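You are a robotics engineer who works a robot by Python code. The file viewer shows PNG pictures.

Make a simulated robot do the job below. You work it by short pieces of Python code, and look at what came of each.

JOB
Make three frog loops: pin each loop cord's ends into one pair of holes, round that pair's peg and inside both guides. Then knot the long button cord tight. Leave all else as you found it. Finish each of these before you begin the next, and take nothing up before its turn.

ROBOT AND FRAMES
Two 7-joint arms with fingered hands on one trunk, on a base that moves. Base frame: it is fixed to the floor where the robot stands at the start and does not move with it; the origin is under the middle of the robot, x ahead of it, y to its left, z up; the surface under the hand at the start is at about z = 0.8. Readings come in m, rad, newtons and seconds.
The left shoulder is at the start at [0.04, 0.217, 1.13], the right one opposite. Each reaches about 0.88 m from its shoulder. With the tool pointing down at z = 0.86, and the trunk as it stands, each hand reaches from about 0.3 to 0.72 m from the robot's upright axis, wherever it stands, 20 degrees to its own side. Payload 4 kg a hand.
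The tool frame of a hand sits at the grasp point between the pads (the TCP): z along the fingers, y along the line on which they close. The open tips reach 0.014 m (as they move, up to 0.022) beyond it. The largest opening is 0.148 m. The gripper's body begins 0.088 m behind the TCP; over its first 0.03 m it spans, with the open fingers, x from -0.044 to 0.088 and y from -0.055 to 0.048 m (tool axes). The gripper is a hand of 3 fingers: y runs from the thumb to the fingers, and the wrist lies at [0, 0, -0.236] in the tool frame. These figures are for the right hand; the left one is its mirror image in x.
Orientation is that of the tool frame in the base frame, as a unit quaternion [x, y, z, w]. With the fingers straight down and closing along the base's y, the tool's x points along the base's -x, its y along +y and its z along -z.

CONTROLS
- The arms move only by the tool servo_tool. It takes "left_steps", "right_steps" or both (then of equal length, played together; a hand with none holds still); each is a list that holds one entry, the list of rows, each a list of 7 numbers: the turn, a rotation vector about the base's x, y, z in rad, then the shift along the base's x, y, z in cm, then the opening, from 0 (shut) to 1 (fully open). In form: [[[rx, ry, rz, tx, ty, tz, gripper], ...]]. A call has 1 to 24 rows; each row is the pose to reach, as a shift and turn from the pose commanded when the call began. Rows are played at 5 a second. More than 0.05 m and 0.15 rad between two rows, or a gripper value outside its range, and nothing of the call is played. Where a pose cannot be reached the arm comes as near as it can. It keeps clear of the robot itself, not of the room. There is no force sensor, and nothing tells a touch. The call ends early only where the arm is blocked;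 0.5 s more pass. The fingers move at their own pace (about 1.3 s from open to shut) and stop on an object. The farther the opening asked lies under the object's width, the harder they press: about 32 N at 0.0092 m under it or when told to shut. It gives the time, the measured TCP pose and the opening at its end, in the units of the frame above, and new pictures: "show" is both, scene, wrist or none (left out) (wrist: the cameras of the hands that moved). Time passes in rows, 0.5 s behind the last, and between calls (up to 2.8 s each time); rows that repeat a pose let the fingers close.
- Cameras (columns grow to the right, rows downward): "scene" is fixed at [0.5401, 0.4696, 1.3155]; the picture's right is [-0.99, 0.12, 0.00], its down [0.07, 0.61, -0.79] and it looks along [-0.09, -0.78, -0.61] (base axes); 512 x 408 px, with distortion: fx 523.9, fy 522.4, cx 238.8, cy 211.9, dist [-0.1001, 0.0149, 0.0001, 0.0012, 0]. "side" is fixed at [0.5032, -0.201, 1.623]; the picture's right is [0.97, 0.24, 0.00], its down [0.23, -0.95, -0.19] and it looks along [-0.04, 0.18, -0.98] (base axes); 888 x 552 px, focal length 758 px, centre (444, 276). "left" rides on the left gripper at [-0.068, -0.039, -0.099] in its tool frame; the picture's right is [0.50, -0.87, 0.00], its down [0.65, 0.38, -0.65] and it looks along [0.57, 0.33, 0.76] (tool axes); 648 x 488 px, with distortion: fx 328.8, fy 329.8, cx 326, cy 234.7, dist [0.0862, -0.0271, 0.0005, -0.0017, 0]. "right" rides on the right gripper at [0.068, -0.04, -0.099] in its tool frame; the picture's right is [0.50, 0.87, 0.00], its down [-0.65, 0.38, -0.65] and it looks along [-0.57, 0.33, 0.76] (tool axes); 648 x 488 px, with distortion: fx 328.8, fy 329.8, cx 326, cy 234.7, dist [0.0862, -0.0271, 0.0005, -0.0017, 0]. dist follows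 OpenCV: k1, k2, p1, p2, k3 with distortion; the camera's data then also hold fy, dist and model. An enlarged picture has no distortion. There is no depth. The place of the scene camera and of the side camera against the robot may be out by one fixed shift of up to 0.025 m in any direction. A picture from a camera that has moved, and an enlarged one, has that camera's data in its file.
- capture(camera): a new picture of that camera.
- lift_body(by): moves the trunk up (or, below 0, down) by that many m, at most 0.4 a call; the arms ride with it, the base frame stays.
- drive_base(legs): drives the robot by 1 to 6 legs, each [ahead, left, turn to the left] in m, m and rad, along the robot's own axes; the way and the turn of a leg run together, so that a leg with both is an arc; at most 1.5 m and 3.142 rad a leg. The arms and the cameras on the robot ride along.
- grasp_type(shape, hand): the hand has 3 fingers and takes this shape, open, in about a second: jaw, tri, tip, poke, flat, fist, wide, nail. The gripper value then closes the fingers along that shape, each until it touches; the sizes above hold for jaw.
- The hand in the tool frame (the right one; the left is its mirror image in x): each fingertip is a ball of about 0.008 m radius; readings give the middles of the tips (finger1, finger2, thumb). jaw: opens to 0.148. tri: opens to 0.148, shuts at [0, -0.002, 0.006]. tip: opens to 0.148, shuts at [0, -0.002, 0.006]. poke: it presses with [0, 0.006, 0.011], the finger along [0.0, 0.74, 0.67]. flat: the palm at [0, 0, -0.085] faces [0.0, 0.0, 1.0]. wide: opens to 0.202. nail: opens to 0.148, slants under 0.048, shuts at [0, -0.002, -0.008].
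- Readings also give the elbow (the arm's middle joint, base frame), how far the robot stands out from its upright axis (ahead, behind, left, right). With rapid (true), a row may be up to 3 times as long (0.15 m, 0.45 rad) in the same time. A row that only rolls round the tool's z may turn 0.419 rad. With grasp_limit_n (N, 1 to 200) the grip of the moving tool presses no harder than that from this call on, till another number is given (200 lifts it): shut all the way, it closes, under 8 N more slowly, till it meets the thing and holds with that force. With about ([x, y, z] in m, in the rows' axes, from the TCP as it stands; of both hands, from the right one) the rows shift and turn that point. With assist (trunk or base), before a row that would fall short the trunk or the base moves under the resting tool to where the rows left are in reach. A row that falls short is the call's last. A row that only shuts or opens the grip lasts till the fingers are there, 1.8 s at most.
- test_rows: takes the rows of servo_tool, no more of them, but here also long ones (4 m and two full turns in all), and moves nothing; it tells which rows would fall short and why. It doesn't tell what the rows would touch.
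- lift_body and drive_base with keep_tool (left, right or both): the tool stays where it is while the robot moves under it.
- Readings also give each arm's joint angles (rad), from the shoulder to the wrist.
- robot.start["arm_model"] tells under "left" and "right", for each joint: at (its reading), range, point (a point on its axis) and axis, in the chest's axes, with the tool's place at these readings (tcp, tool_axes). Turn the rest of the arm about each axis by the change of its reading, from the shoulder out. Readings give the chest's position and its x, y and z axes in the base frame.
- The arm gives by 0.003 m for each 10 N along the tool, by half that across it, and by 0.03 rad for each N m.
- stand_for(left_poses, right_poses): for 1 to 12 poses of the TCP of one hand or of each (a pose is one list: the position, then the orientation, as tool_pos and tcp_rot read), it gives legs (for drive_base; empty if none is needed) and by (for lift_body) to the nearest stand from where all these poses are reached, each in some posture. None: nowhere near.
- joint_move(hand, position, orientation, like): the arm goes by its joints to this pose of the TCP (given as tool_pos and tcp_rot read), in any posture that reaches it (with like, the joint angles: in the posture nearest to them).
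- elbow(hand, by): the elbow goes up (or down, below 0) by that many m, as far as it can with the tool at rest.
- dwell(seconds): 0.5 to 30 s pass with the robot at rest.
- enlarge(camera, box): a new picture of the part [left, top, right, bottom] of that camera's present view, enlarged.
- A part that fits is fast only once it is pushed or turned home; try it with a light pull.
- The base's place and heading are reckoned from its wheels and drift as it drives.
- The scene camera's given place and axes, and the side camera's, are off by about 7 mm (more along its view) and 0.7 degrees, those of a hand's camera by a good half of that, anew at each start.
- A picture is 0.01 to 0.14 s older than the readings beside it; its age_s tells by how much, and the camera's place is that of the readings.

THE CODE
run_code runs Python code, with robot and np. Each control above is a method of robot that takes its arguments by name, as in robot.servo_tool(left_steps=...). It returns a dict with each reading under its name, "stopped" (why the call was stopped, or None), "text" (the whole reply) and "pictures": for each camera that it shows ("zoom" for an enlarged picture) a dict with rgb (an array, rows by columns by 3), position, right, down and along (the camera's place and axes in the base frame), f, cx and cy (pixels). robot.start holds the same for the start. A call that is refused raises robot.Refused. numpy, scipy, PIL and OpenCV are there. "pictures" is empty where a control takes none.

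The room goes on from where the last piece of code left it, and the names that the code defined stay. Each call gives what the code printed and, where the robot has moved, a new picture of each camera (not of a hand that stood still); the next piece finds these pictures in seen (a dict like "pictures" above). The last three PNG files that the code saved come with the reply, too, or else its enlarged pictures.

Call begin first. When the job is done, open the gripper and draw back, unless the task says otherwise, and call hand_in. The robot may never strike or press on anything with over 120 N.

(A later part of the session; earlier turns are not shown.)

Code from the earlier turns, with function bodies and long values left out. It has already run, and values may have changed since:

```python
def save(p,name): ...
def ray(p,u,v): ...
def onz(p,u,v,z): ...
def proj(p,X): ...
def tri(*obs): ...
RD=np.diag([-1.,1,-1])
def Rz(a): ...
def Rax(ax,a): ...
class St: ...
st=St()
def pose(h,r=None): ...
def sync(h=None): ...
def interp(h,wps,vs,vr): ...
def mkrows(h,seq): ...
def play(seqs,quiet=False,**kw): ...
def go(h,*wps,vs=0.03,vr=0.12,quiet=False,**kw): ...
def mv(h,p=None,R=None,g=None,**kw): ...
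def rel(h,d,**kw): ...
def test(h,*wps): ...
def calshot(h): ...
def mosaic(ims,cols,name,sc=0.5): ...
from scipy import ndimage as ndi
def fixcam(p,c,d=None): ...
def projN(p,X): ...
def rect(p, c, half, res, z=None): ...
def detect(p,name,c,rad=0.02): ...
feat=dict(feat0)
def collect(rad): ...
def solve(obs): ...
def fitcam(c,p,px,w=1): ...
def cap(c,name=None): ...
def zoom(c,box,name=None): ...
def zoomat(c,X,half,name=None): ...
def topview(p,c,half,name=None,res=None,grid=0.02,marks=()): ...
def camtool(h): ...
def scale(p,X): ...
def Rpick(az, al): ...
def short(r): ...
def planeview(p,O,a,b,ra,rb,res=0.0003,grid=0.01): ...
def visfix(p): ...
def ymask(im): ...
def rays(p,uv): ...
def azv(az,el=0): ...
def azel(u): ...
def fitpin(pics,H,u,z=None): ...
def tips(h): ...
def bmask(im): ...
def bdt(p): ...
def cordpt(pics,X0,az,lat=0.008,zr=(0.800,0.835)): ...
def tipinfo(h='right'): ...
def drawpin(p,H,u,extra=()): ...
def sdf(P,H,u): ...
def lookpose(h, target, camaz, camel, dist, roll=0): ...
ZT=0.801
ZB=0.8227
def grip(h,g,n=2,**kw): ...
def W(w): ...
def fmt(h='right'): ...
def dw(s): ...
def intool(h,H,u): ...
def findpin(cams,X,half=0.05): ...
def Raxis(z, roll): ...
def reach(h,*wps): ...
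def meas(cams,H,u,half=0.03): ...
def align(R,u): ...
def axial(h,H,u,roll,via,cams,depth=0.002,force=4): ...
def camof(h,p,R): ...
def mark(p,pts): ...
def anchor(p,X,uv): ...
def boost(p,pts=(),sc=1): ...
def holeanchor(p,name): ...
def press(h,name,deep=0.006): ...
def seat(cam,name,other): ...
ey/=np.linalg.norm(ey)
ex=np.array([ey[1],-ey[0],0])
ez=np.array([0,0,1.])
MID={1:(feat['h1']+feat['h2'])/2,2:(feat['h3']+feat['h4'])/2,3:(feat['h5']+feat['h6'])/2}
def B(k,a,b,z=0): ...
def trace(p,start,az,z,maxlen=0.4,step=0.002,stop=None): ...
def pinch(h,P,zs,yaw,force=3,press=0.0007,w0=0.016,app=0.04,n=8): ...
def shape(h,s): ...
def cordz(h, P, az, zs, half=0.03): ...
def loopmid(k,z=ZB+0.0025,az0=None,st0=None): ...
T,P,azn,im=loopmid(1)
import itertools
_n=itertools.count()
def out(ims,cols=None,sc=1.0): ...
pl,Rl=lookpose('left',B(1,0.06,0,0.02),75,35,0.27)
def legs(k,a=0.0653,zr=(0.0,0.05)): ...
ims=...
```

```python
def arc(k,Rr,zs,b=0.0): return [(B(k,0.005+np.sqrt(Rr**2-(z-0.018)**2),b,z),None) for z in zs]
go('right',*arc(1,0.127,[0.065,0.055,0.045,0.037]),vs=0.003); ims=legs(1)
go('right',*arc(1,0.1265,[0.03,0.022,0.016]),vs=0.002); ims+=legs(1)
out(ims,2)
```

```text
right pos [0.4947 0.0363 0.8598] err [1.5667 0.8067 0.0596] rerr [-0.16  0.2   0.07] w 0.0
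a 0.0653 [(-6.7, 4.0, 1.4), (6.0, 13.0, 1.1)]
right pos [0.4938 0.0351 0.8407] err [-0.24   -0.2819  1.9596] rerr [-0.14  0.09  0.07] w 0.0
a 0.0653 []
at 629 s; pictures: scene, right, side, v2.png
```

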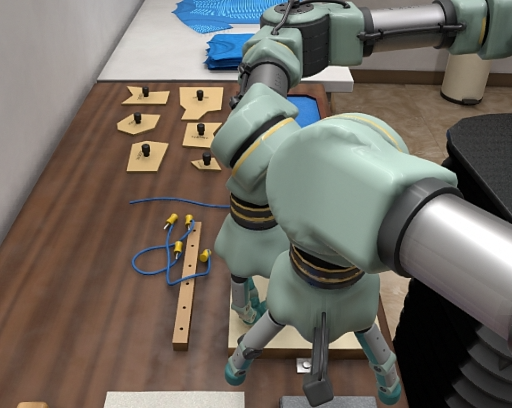

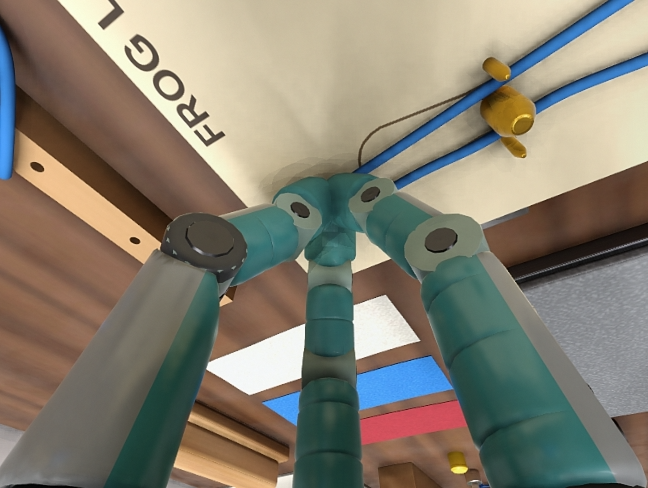

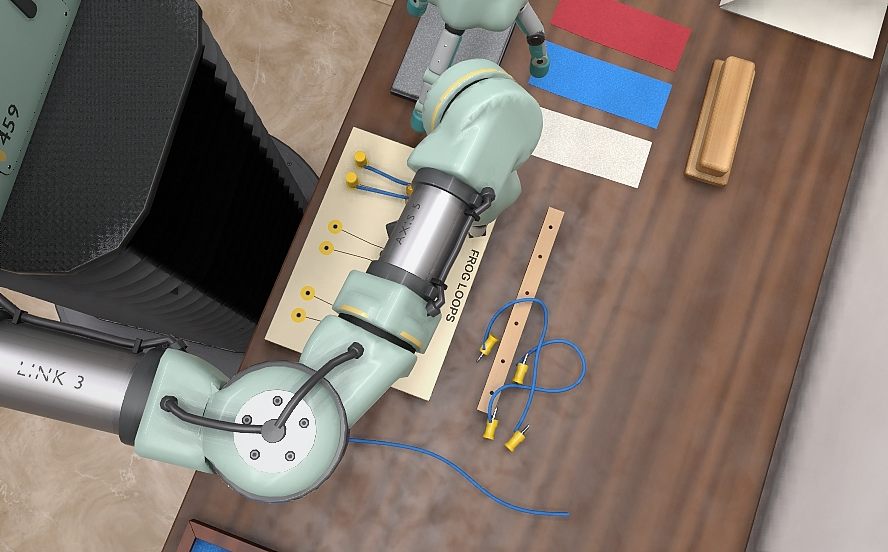

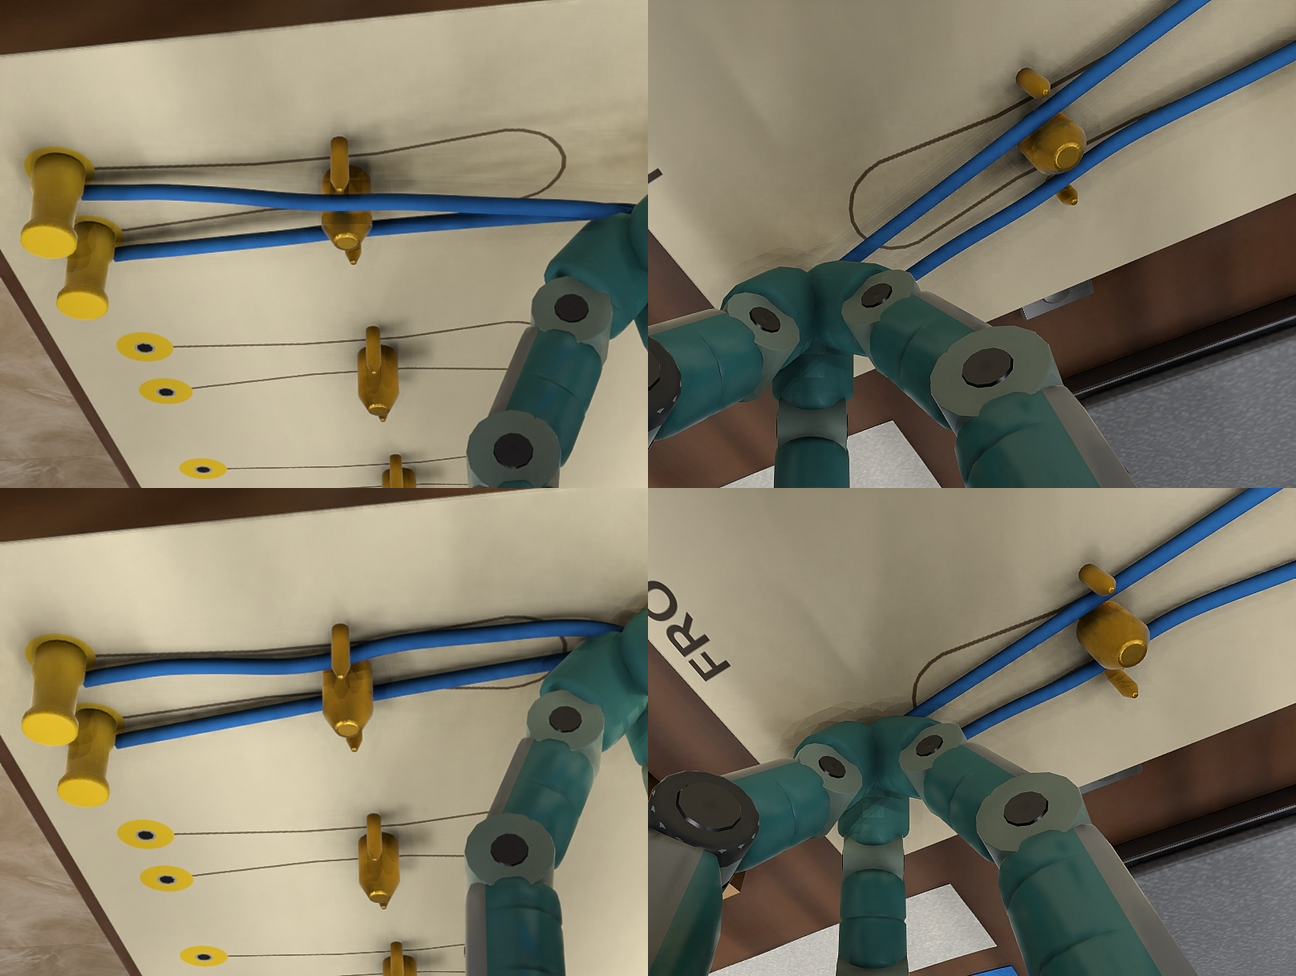

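```python
mv('right',B(1,0.127,0,0.016),vs=0.002,quiet=True)
grip('right',W(0.014),n=4)
rel('right',[0,0,0.05],vs=0.006,quiet=True)
ps=legs(1)
go('right',([0.50,-0.05,0.95],None,W(0.03)),([0.45,-0.30,1.0],None),quiet=True)
go('left',([0.42,0.25,1.0],Rz(30)@RD),([0.33,0.33,1.0],RD),quiet=True)
p=zoom('side',[290,130,620,480])
out([topview(zoomat('side',B(1,0.06,0),0.06),B(1,0.06,-0.005,0.0025),(0.085,0.055),res=0.00025,grid=0.01),ps[0]])
out([topview(p,[0.59,-0.11,0.807],(0.10,0.12),res=0.0003)])
```

```text
a 0.0653 []
at 644 s; pictures: scene, right, left, side, v3.png, v4.png
```

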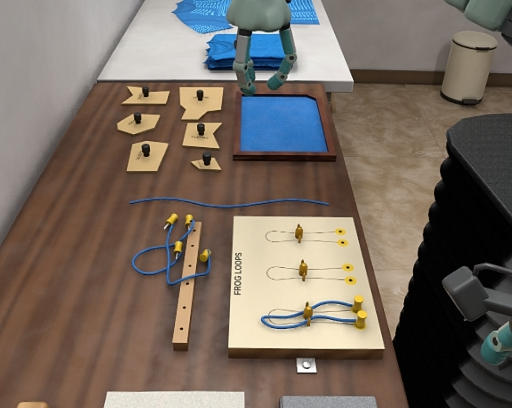

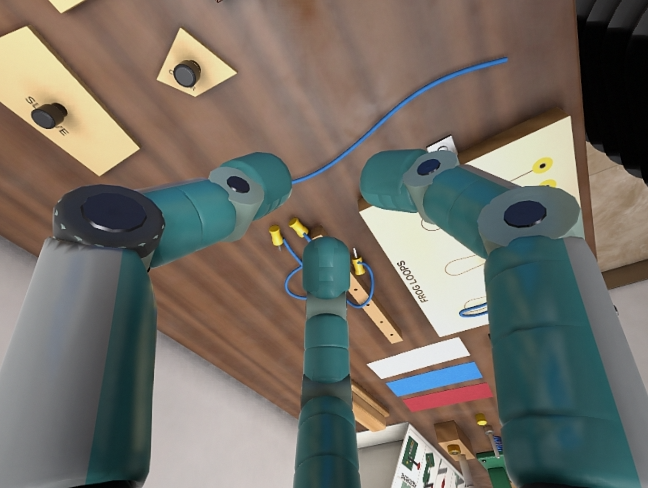

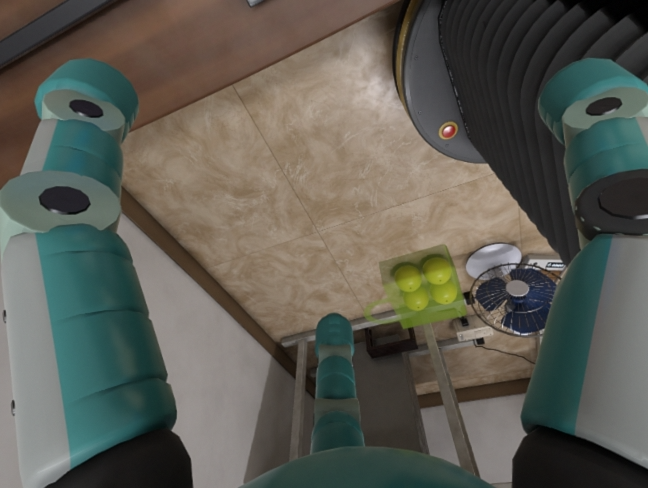

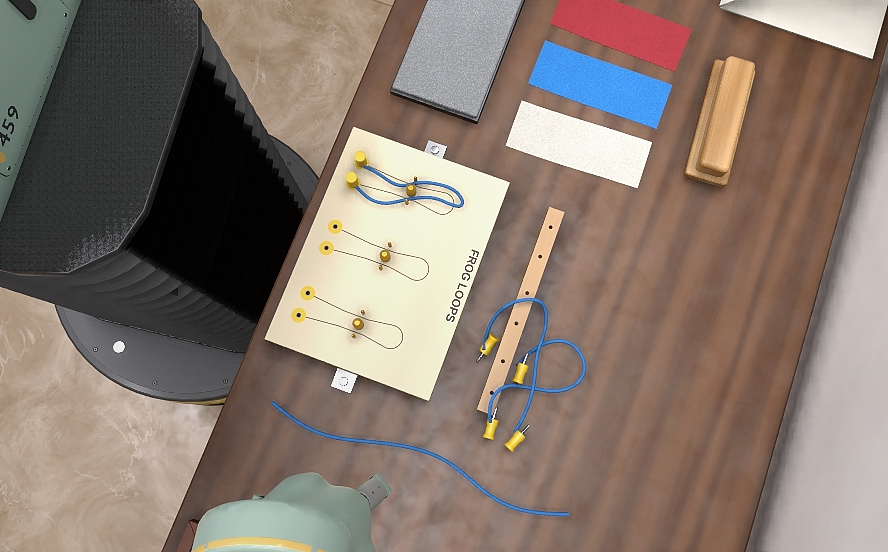

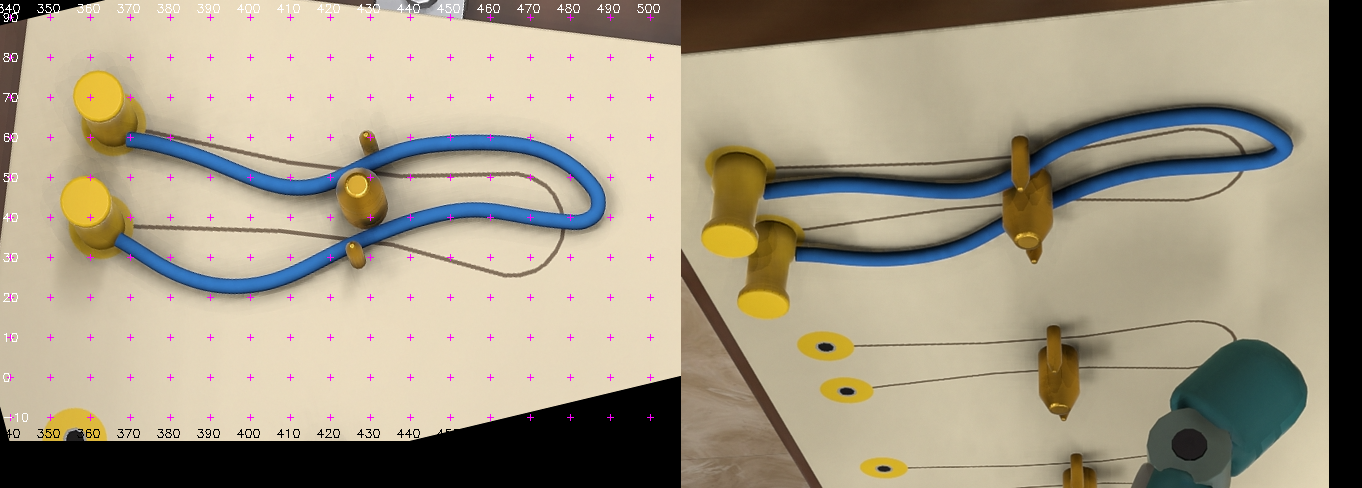

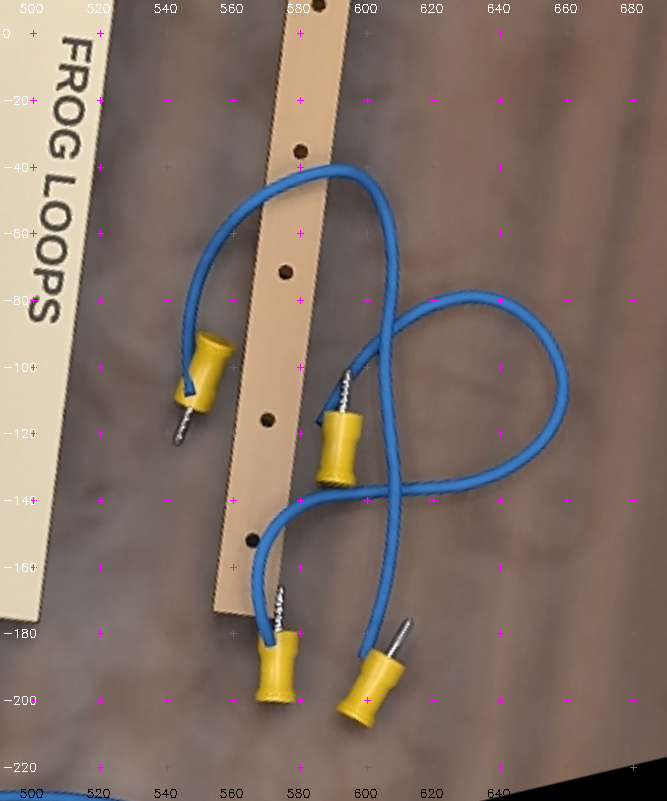

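```python
ps=[zoomat('side',[0.608,-0.16,0.803],0.055),zoomat('scene',[0.608,-0.16,0.803],0.05)]
P,s=cordpt(ps,(0.6075,-0.159),85,lat=0.005,zr=(0.80,0.812)); print(P,s)
mv('right',[0.58,-0.2,0.92],Rz(85)@RD,quiet=True)
a=pinch('right',P,ZT,85,force=200,press=0.0,n=5,w0=0.011)
rel('right',[0,0,0.02],vs=0.005); b=zoomat('scene',[0.59,-0.13,0.81],0.07)
go('right',([0.595,-0.13,0.90],None),([0.57,-0.11,0.98],None),vs=0.012); c=zoomat('scene',[0.58,-0.11,0.85],0.10)
print(fmt()); out([a,b,c])
```

```text
[ 0.6075 -0.159   0.8017] 1.76
right pos [ 0.6078 -0.1593  0.8165] err [ 0.3 -0.3  1. ] rerr [-0.16  0.01  0.06] w 0.0109
r [5.3 6.2 3.8] z [7.  8.4 6.8] w 0.0
right pos [ 0.6084 -0.1589  0.8348] err [ 0.9  0.1 -0.7] rerr [-0.16  0.01  0.06] w 0.0
right pos [ 0.5693 -0.1103  0.9803] err [-0.7 -0.3  0.3] rerr [-0.17 -0.15  0.22] w 0.0
r [6.4 6.7 5.3] z [5.6 6.5 5.9] w 0.0
at 658 s; pictures: scene, right, side, v5.png
```

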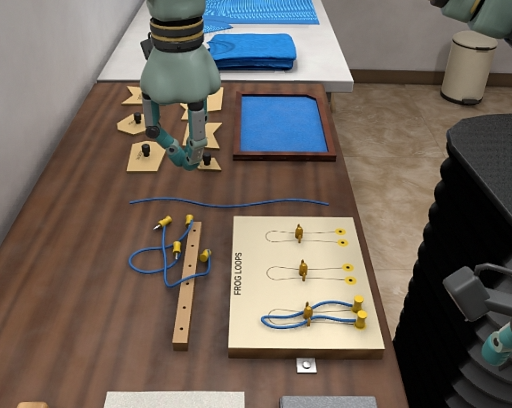

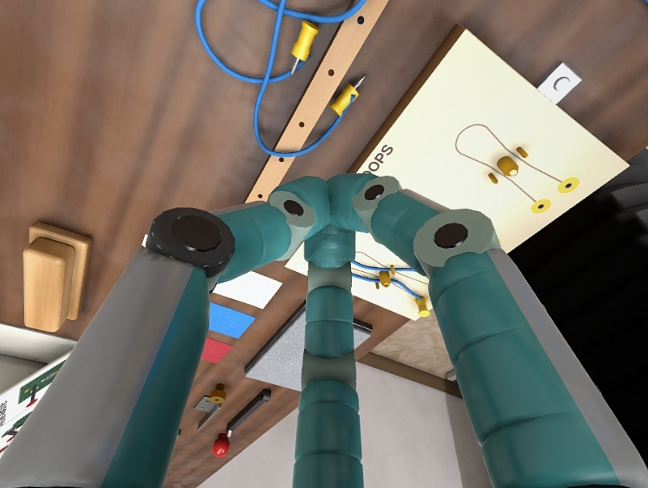

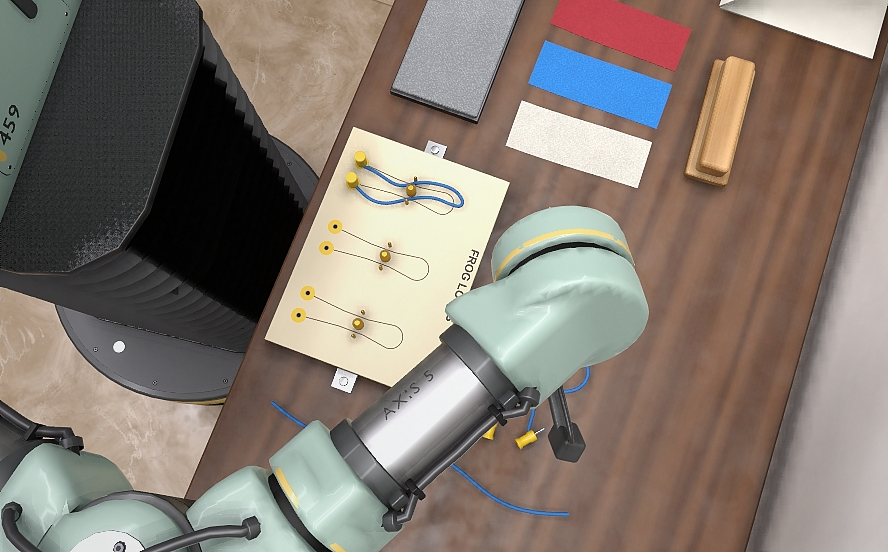

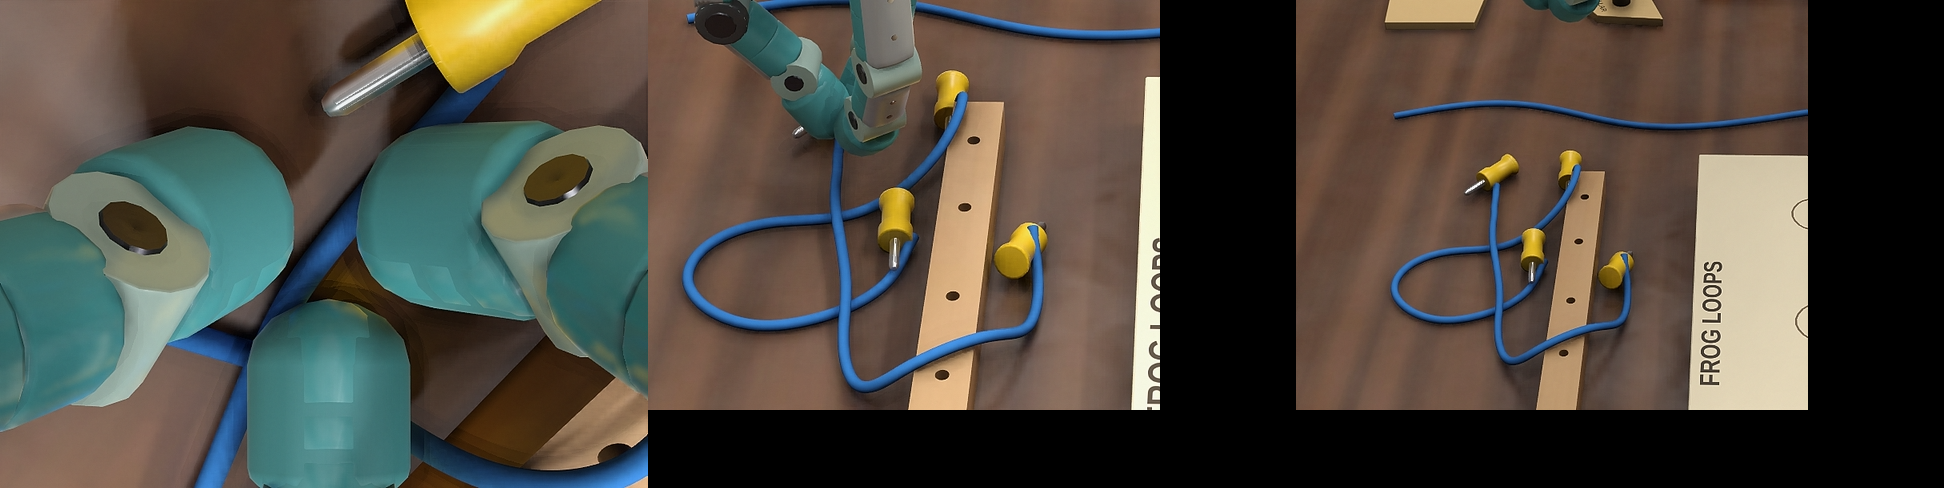

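```python
def pickpin(h,H,u,zs,force=4,s=0.0,press=0.0008,which=0):
    az=azel(u)[0]; yaw=az-90+120*which
    T=H+azv(az)*s
    mv(h,[T[0],T[1],zs+0.06],Rz(yaw)@RD,g=W(0.024),quiet=True,grasp_limit_n=force)
    q=zoomat(h,H+u*0.011,0.035); H,u=fitpin([q],H,u,z=zs+0.006); az=azel(u)[0]; T=H+azv(az)*s
    mv(h,[T[0],T[1],zs+0.03],Rz(az-90+120*which)@RD,vs=0.015,quiet=True)
    mv(h,[T[0],T[1],zs+0.0145-press],vs=0.006)
    a=zoomat(h,H+u*0.011,0.03)
    grip(h,0,n=6,grasp_limit_n=force); print(fmt(h))
    rel(h,[0,0,0.02],vs=0.005,quiet=True); print(fmt(h))
    return [drawpin(q,H,u),a,zoomat(h,H+u*0.011+[0,0,0.02],0.03),zoomat('scene',H+[0,0,0.01],0.05)]
grip('right',W(0.024),n=2)
mv('right',[0.52,-0.28,0.98],Rz(20)@RD,quiet=True)
ps,C,e=findpin(['side','scene'],np.array([0.611,-0.193,0.807]),0.05)
H,u=fitpin(ps,C-azv(45)*0.01,azv(45),z=0.807)
out(pickpin('right',H,u,ZT),2)
```

```text
pin head [ 0.6051 -0.1994  0.807 ] az,el (43.5, 0.0) medres 0.39
pin head [ 0.605  -0.1987  0.807 ] az,el (42.4, 0.0) medres 0.08
right pos [ 0.6054 -0.1978  0.8147] err [0.4379 0.9095 0.    ] rerr [-0.31  0.14 -0.05] w 0.0242
r [10.1 10.4  7.9] z [6.  5.8 6.3] w 4.1
r [ 9.5 10.4  7.9] z [4.7 5.8 6.3] w 4.9
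at 672 s; pictures: scene, right, side, v6.png
```

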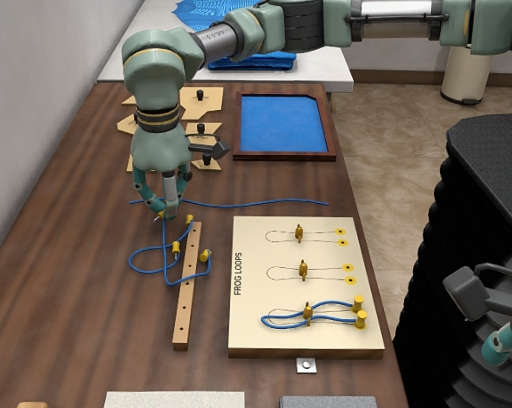

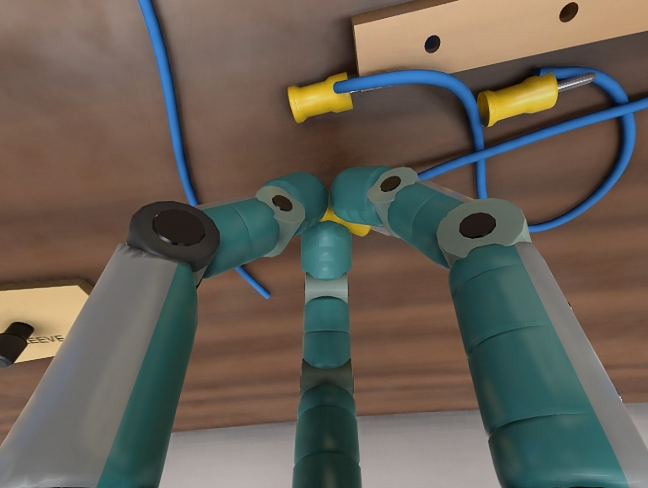

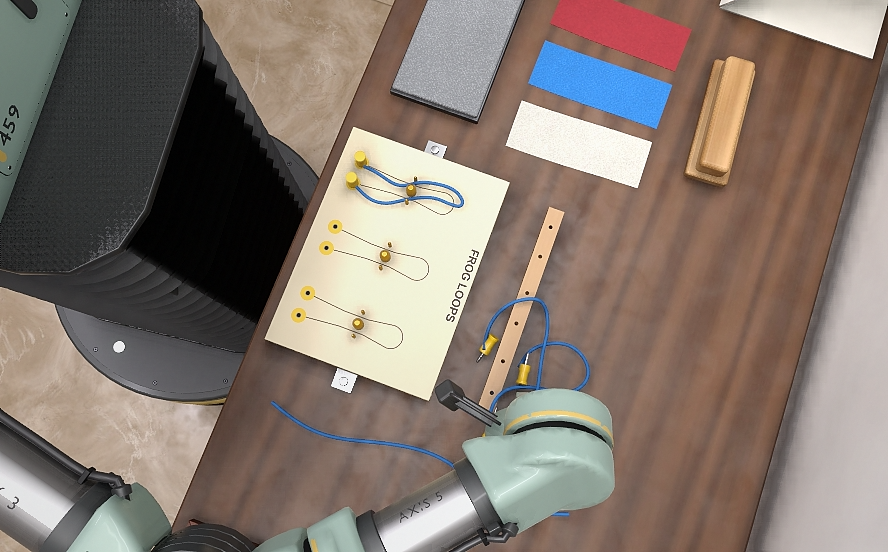

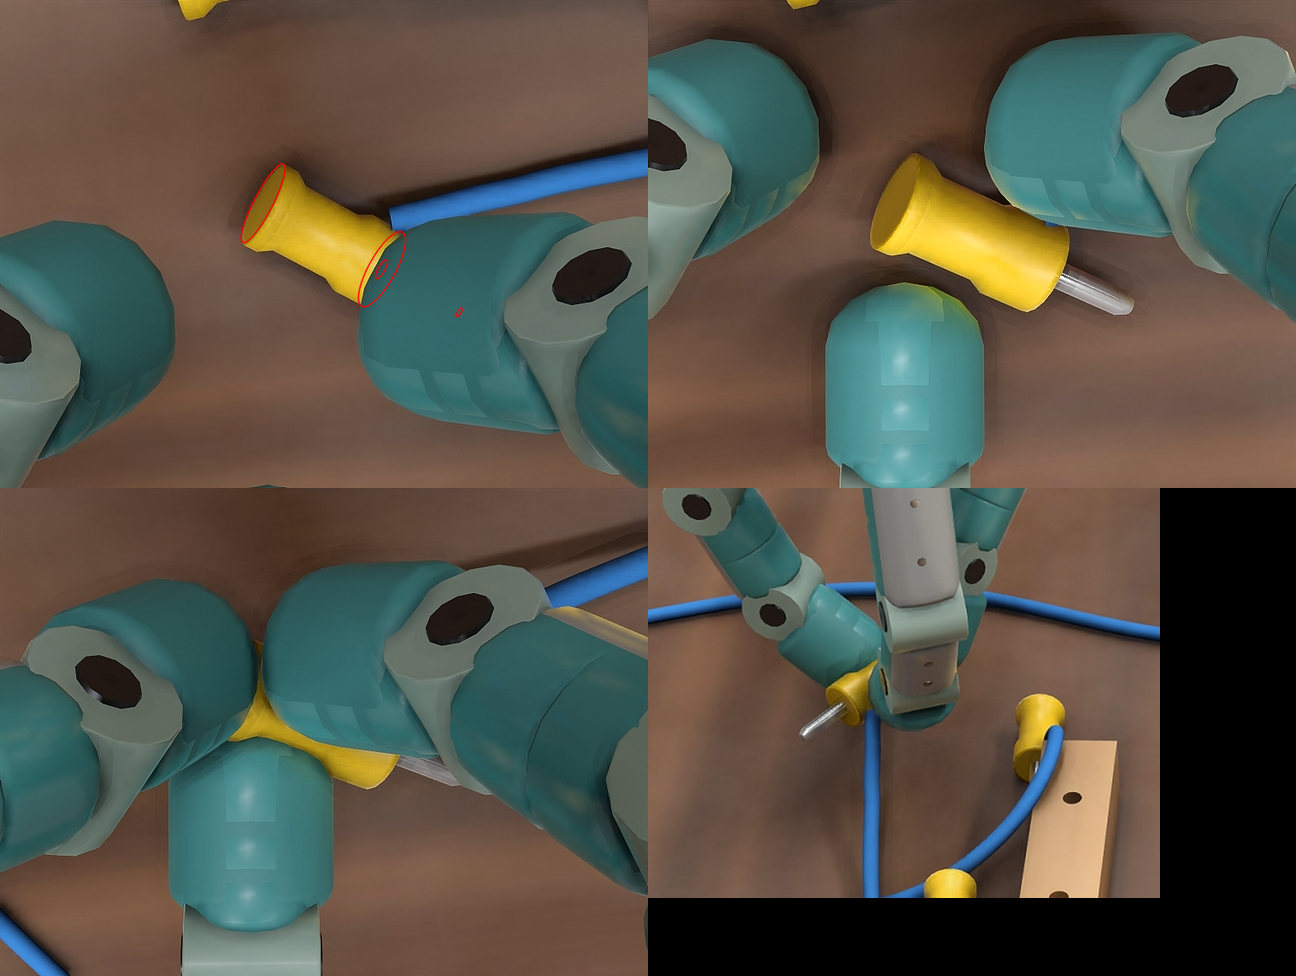

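```python
go('right',([0.595,-0.16,0.90],Rz(-30)@RD),([0.565,-0.125,1.0],Rz(0)@RD),([0.548,-0.125,1.06],None),vs=0.015); print(fmt())
go('right',([0.548,-0.125,1.14],None),vs=0.008)
go('right',([0.48,-0.06,1.21],Rz(30)@RD),vs=0.01); print(fmt())
dw(1.5)
def dangle(h,azs,cams):
    p,R=st.cmd[h]; X=p+[0,0,-0.27]
    ps,C,e=findpin(cams,X,0.045); print(C,e)
    H,u=fitpin(ps,C-azv(azs,-18)*0.01,azv(azs,-18))
    return H,u,ps
H,u,ps=dangle('right',-105,['scene','right'])
out([drawpin(p,H,u) for p in ps])
```

```text
right pos [ 0.5473 -0.1232  1.0606] err [-0.7  1.8  0.6] rerr [-0.46  0.23 -0.11] w 0.0034
r [10.2 11.6  7.9] z [5.7 6.3 6.3] w 3.4
right pos [ 0.5492 -0.1242  1.1397] err [ 1.2  0.8 -0.3] rerr [-0.46  0.23 -0.11] w 0.0034
right pos [ 0.4811 -0.0597  1.211 ] err [1.1 0.3 1. ] rerr [-0.2   0.3   0.13] w 0.003
r [10.2  9.8  8.7] z [5.7 6.6 6.1] w 3.0
[ 0.4826 -0.0514  0.936 ] [0.00020763333679552255, 0.00020763333679540857]
pin head [ 0.4912 -0.0487  0.9394] az,el (-165.4, -16.4) medres 0.28
at 684 s; pictures: scene, right, side, v7.png
```

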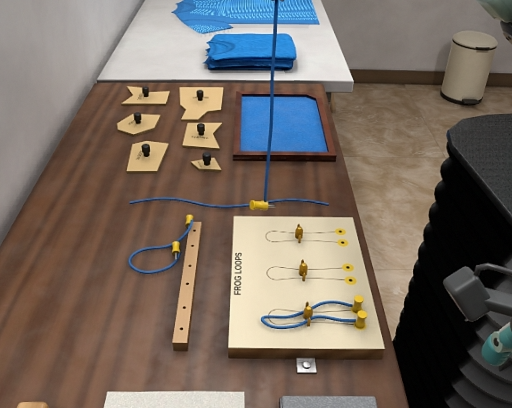

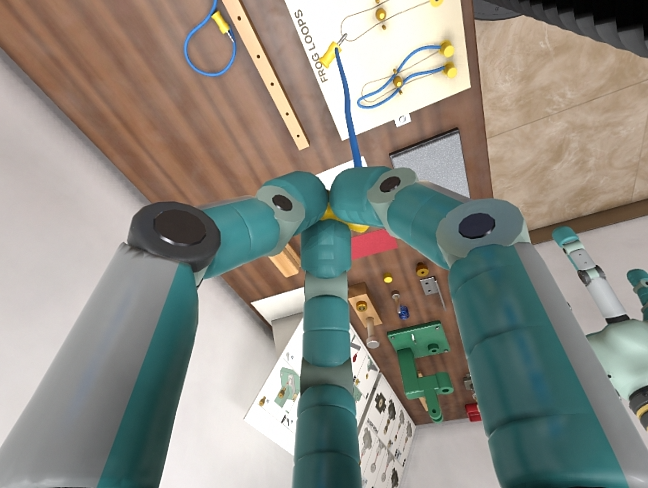

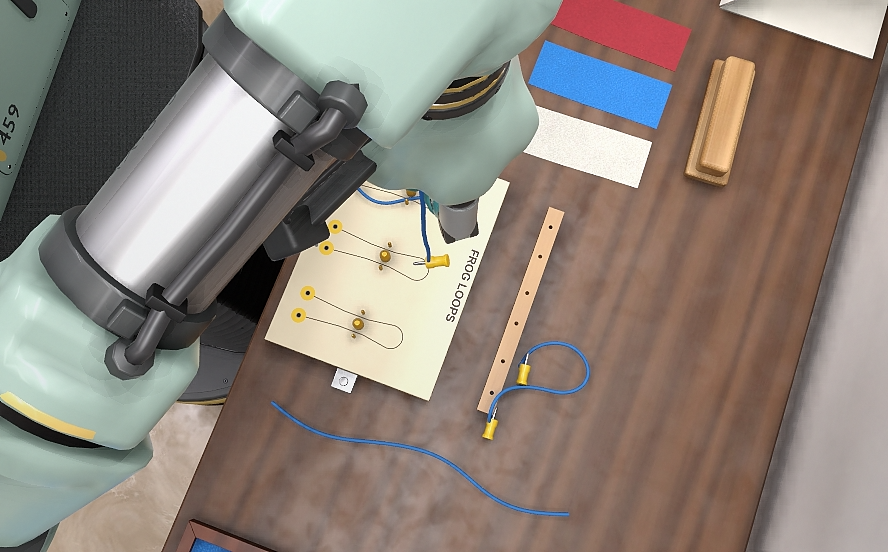

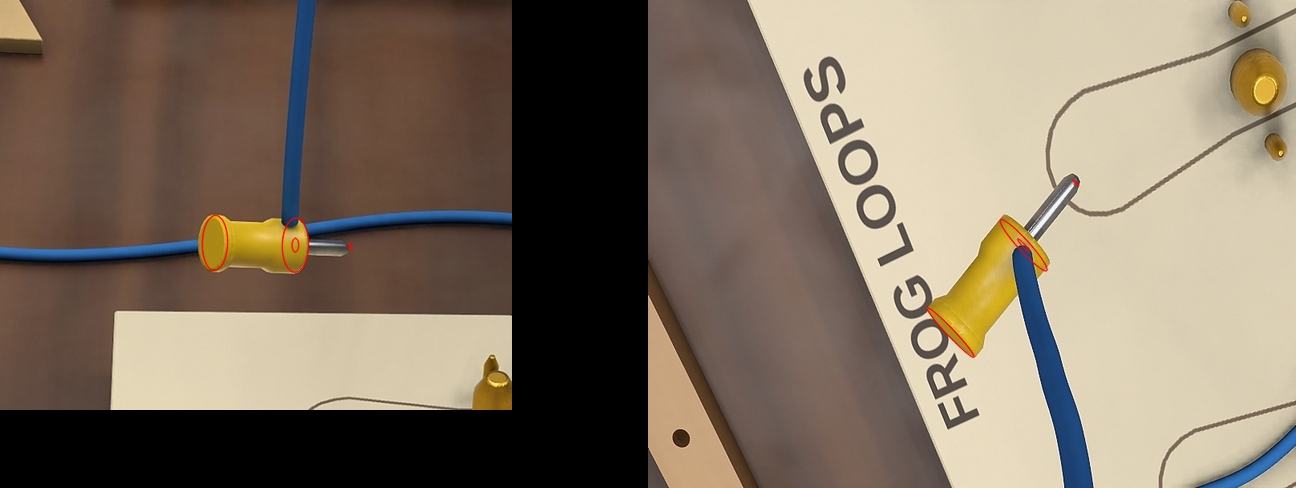

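```python
az=-165
for P in ([0.40,0.0,0.95],[0.36,0.05,0.95],[0.36,-0.05,0.95],[0.40,0.10,0.95],[0.34,0.10,0.97]):
  for el in (-17,-30):
    uu=azv(az,el); R=Raxis(uu,-60); P=np.array(P)
    print(P,el,reach('left',([0.45,0.25,1.02],Rz(az+150)@RD),(P-uu*0.04,R),(P,None)))
```

```text
[0.4  0.   0.95] -17 left row 2 (row 2: joint 6 at its end; short by 0.016 m and 0.087 rad; another posture does; with assist the robot looks for a place from which the ro
[0.4  0.   0.95] -30 ok
[0.36 0.05 0.95] -17 ok
[0.36 0.05 0.95] -30 ok
[ 0.36 -0.05  0.95] -17 ok
[ 0.36 -0.05  0.95] -30 ok
[0.4  0.1  0.95] -17 left row 2 (row 2: joint 3, 6 at its end; short by 0.01 m and 0.087 rad; another posture does; with assist the robot looks for a place from which the 
[0.4  0.1  0.95] -30 ok
[0.34 0.1  0.97] -17 ok
[0.34 0.1  0.97] -30 ok
at 684 s; pictures: scene, side
```

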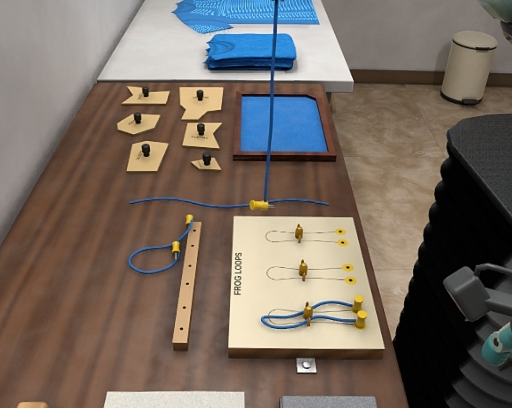

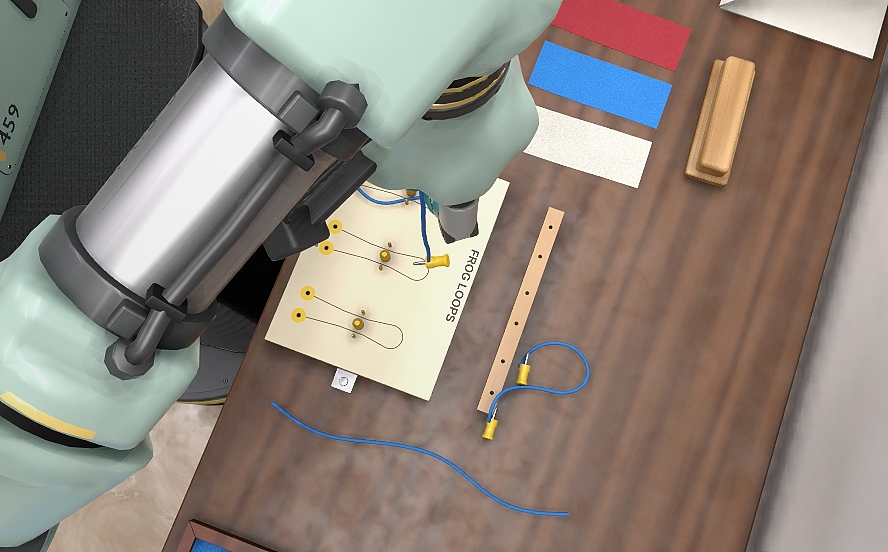

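```python
print(reach('right',([0.36,-0.02,1.22],None)))
go('right',([0.36,-0.02,1.22],None),vs=0.01); dw(1.5); print(fmt())
H,u=H+np.array([-0.12,0.04,0.01]),u
H,u,ps=meas(['scene','right'],H,u,half=0.045)
H,u=axial('left',H,u,-60,[0.47,0.2,1.02],['left','right'])
```

```text
ok
right pos [ 0.3606 -0.0194  1.2189] err [ 0.6  0.6 -1.1] rerr [-0.28  0.16  0.13] w 0.0042
r [11.9 11.   8.6] z [6.6 6.4 6.4] w 3.8
pin head [ 0.3734 -0.0084  0.9479] az,el (-165.4, -16.7) medres 0.25
ok
pin head [ 0.3665 -0.0051  0.9477] az,el (-164.2, -19.6) medres 0.18
pin head [ 0.3662 -0.0051  0.9469] az,el (-162.0, -17.6) medres 0.14
(array([-0.5,  0.4, 22.6]), array([ 0.011, -0.049,  0.999]))
pin head [ 0.3661 -0.0052  0.9475] az,el (-160.6, -19.5) medres 0.18
[ 0.5 -0.4 -2.1] [-0.04  -0.003  0.999]
r [9.3 9.8 8.8] z [5.9 6.3 5.9] w 2.5
at 701 s; pictures: scene, right, left, side, b.png
```

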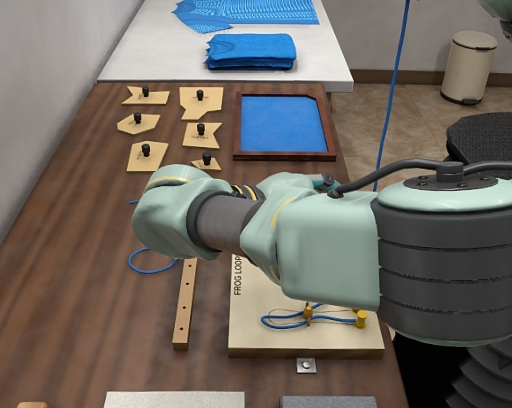

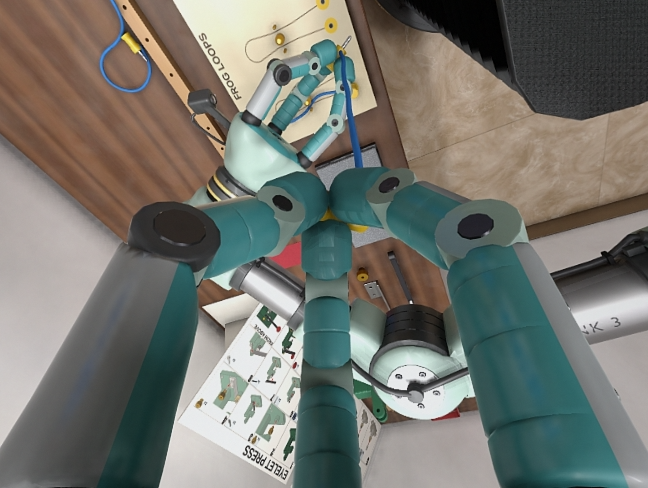

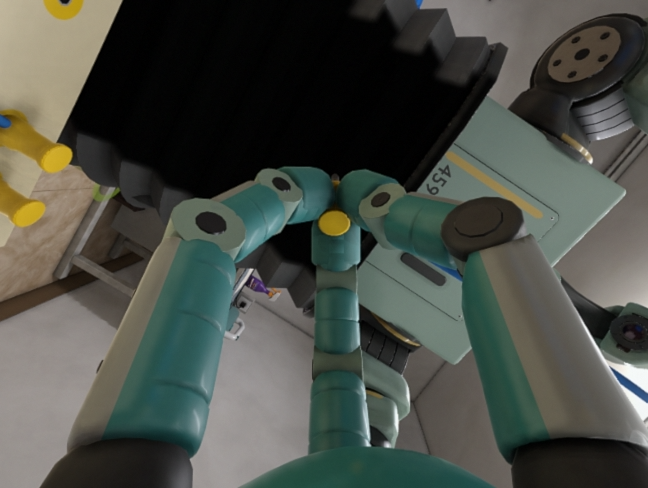

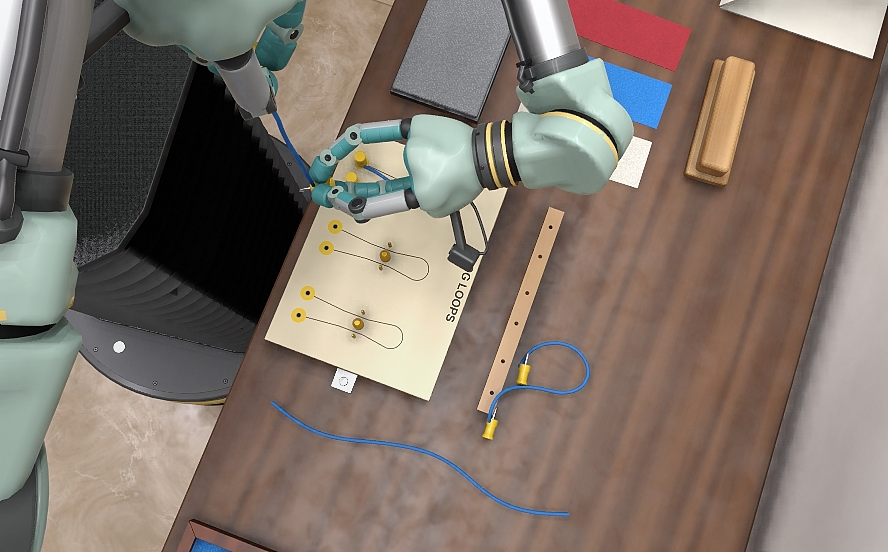

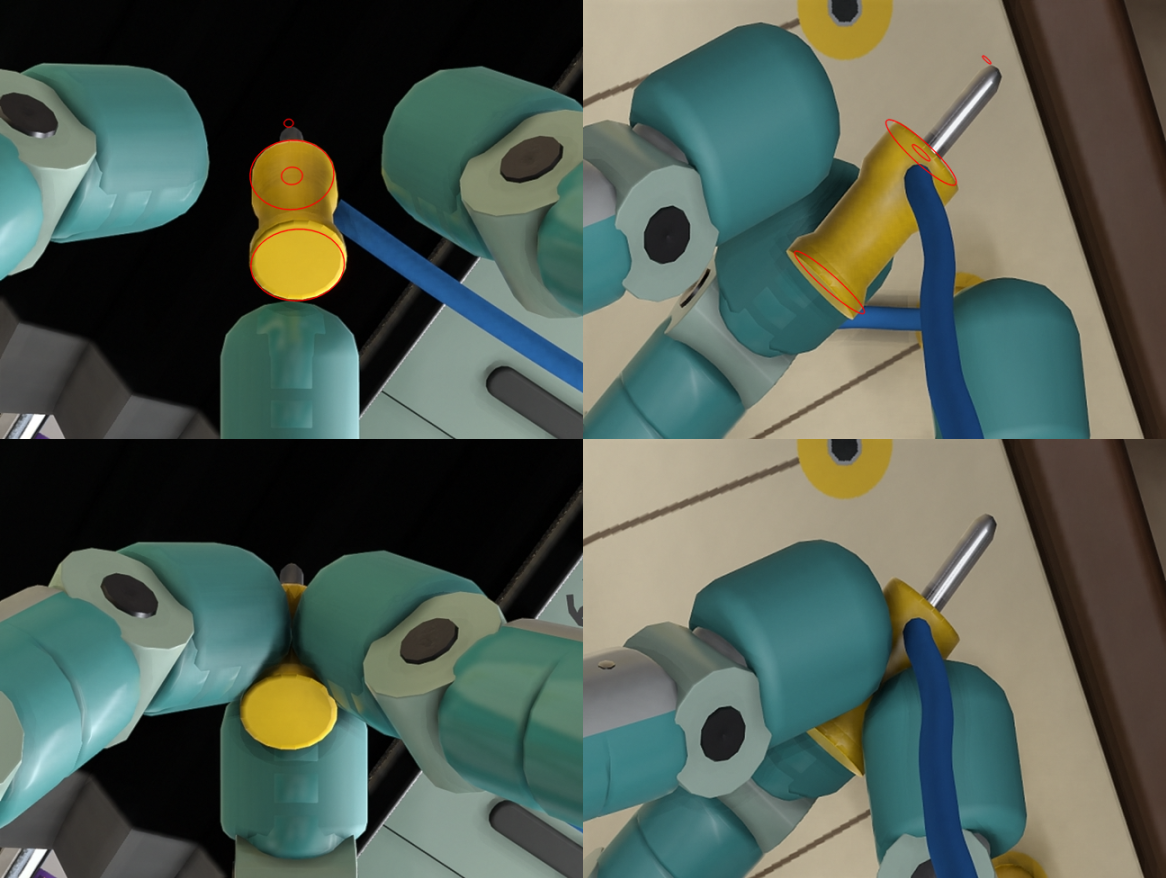

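```python
def swap():
    go('right',([0.41,-0.10,1.13],None),vs=0.015,quiet=True)
    go('left',([0.445,-0.025,0.96],Raxis(azv(-132,-20),-60)),vs=0.015,quiet=True)
    go('right',([0.465,-0.17,1.10],Rz(10)@RD),([0.475,-0.17,0.92],Rz(0)@RD),([0.475,-0.145,0.86],None),vs=0.02,quiet=True); print(fmt())
    mv('right',[0.475,-0.145,0.839],vs=0.006,quiet=True)
    grip('right',W(0.035),n=4)
    go('right',([0.475,-0.16,0.90],None),([0.47,-0.28,0.98],None),quiet=True)
    a=zoomat('side',[0.46,-0.09,0.85],0.09)
    go('left',([0.46,-0.05,1.03],Rz(14)@RD),([0.48,-0.115,1.08],None),vs=0.015,quiet=True)
    go('left',([0.48,-0.115,1.14],None),([0.47,-0.03,1.23],None),vs=0.008,quiet=True)
    dw(2.0); print(fmt('left'))
    H,u,ps=dangle('left',90,['scene','left'])
    out([a]+[drawpin(p,H,u) for p in ps],3,0.7)
    return H,u
H,u=swap()
assert 50<azel(u)[0]<130
H,u=axial('right',H,u,60,[0.47,-0.25,1.0],['right','left','scene'])
```

```text
r [10.3 11.   8.6] z [6.1 6.1 6.4] w 3.8
r [9.3 9.8 8. ] z [5.9 6.3 6.6] w 3.5
[ 0.4666 -0.0321  0.9526] [0.0005348941164324318, 0.0005348941164324462]
pin head [ 0.4675 -0.0433  0.956 ] az,el (94.8, -9.2) medres 0.35
ok
pin head [ 0.4655 -0.0368  0.9495] az,el (88.6, 15.1) medres 0.40
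pin head [ 0.4655 -0.0363  0.9487] az,el (89.4, 18.0) medres 0.38
(array([ 0.8,  0.5, 22.3]), array([-0.05 , -0.012,  0.999]))
pin head [ 0.4649 -0.0367  0.9486] az,el (87.2, 16.7) medres 0.46
[-0.3  0.4 -2.4] [ 0.038 -0.021  0.999]
r [ 9.4 10.2 11.5] z [6.  5.9 6.2] w 5.0
at 741 s; pictures: scene, right, left, side, v8.png, b.png
```

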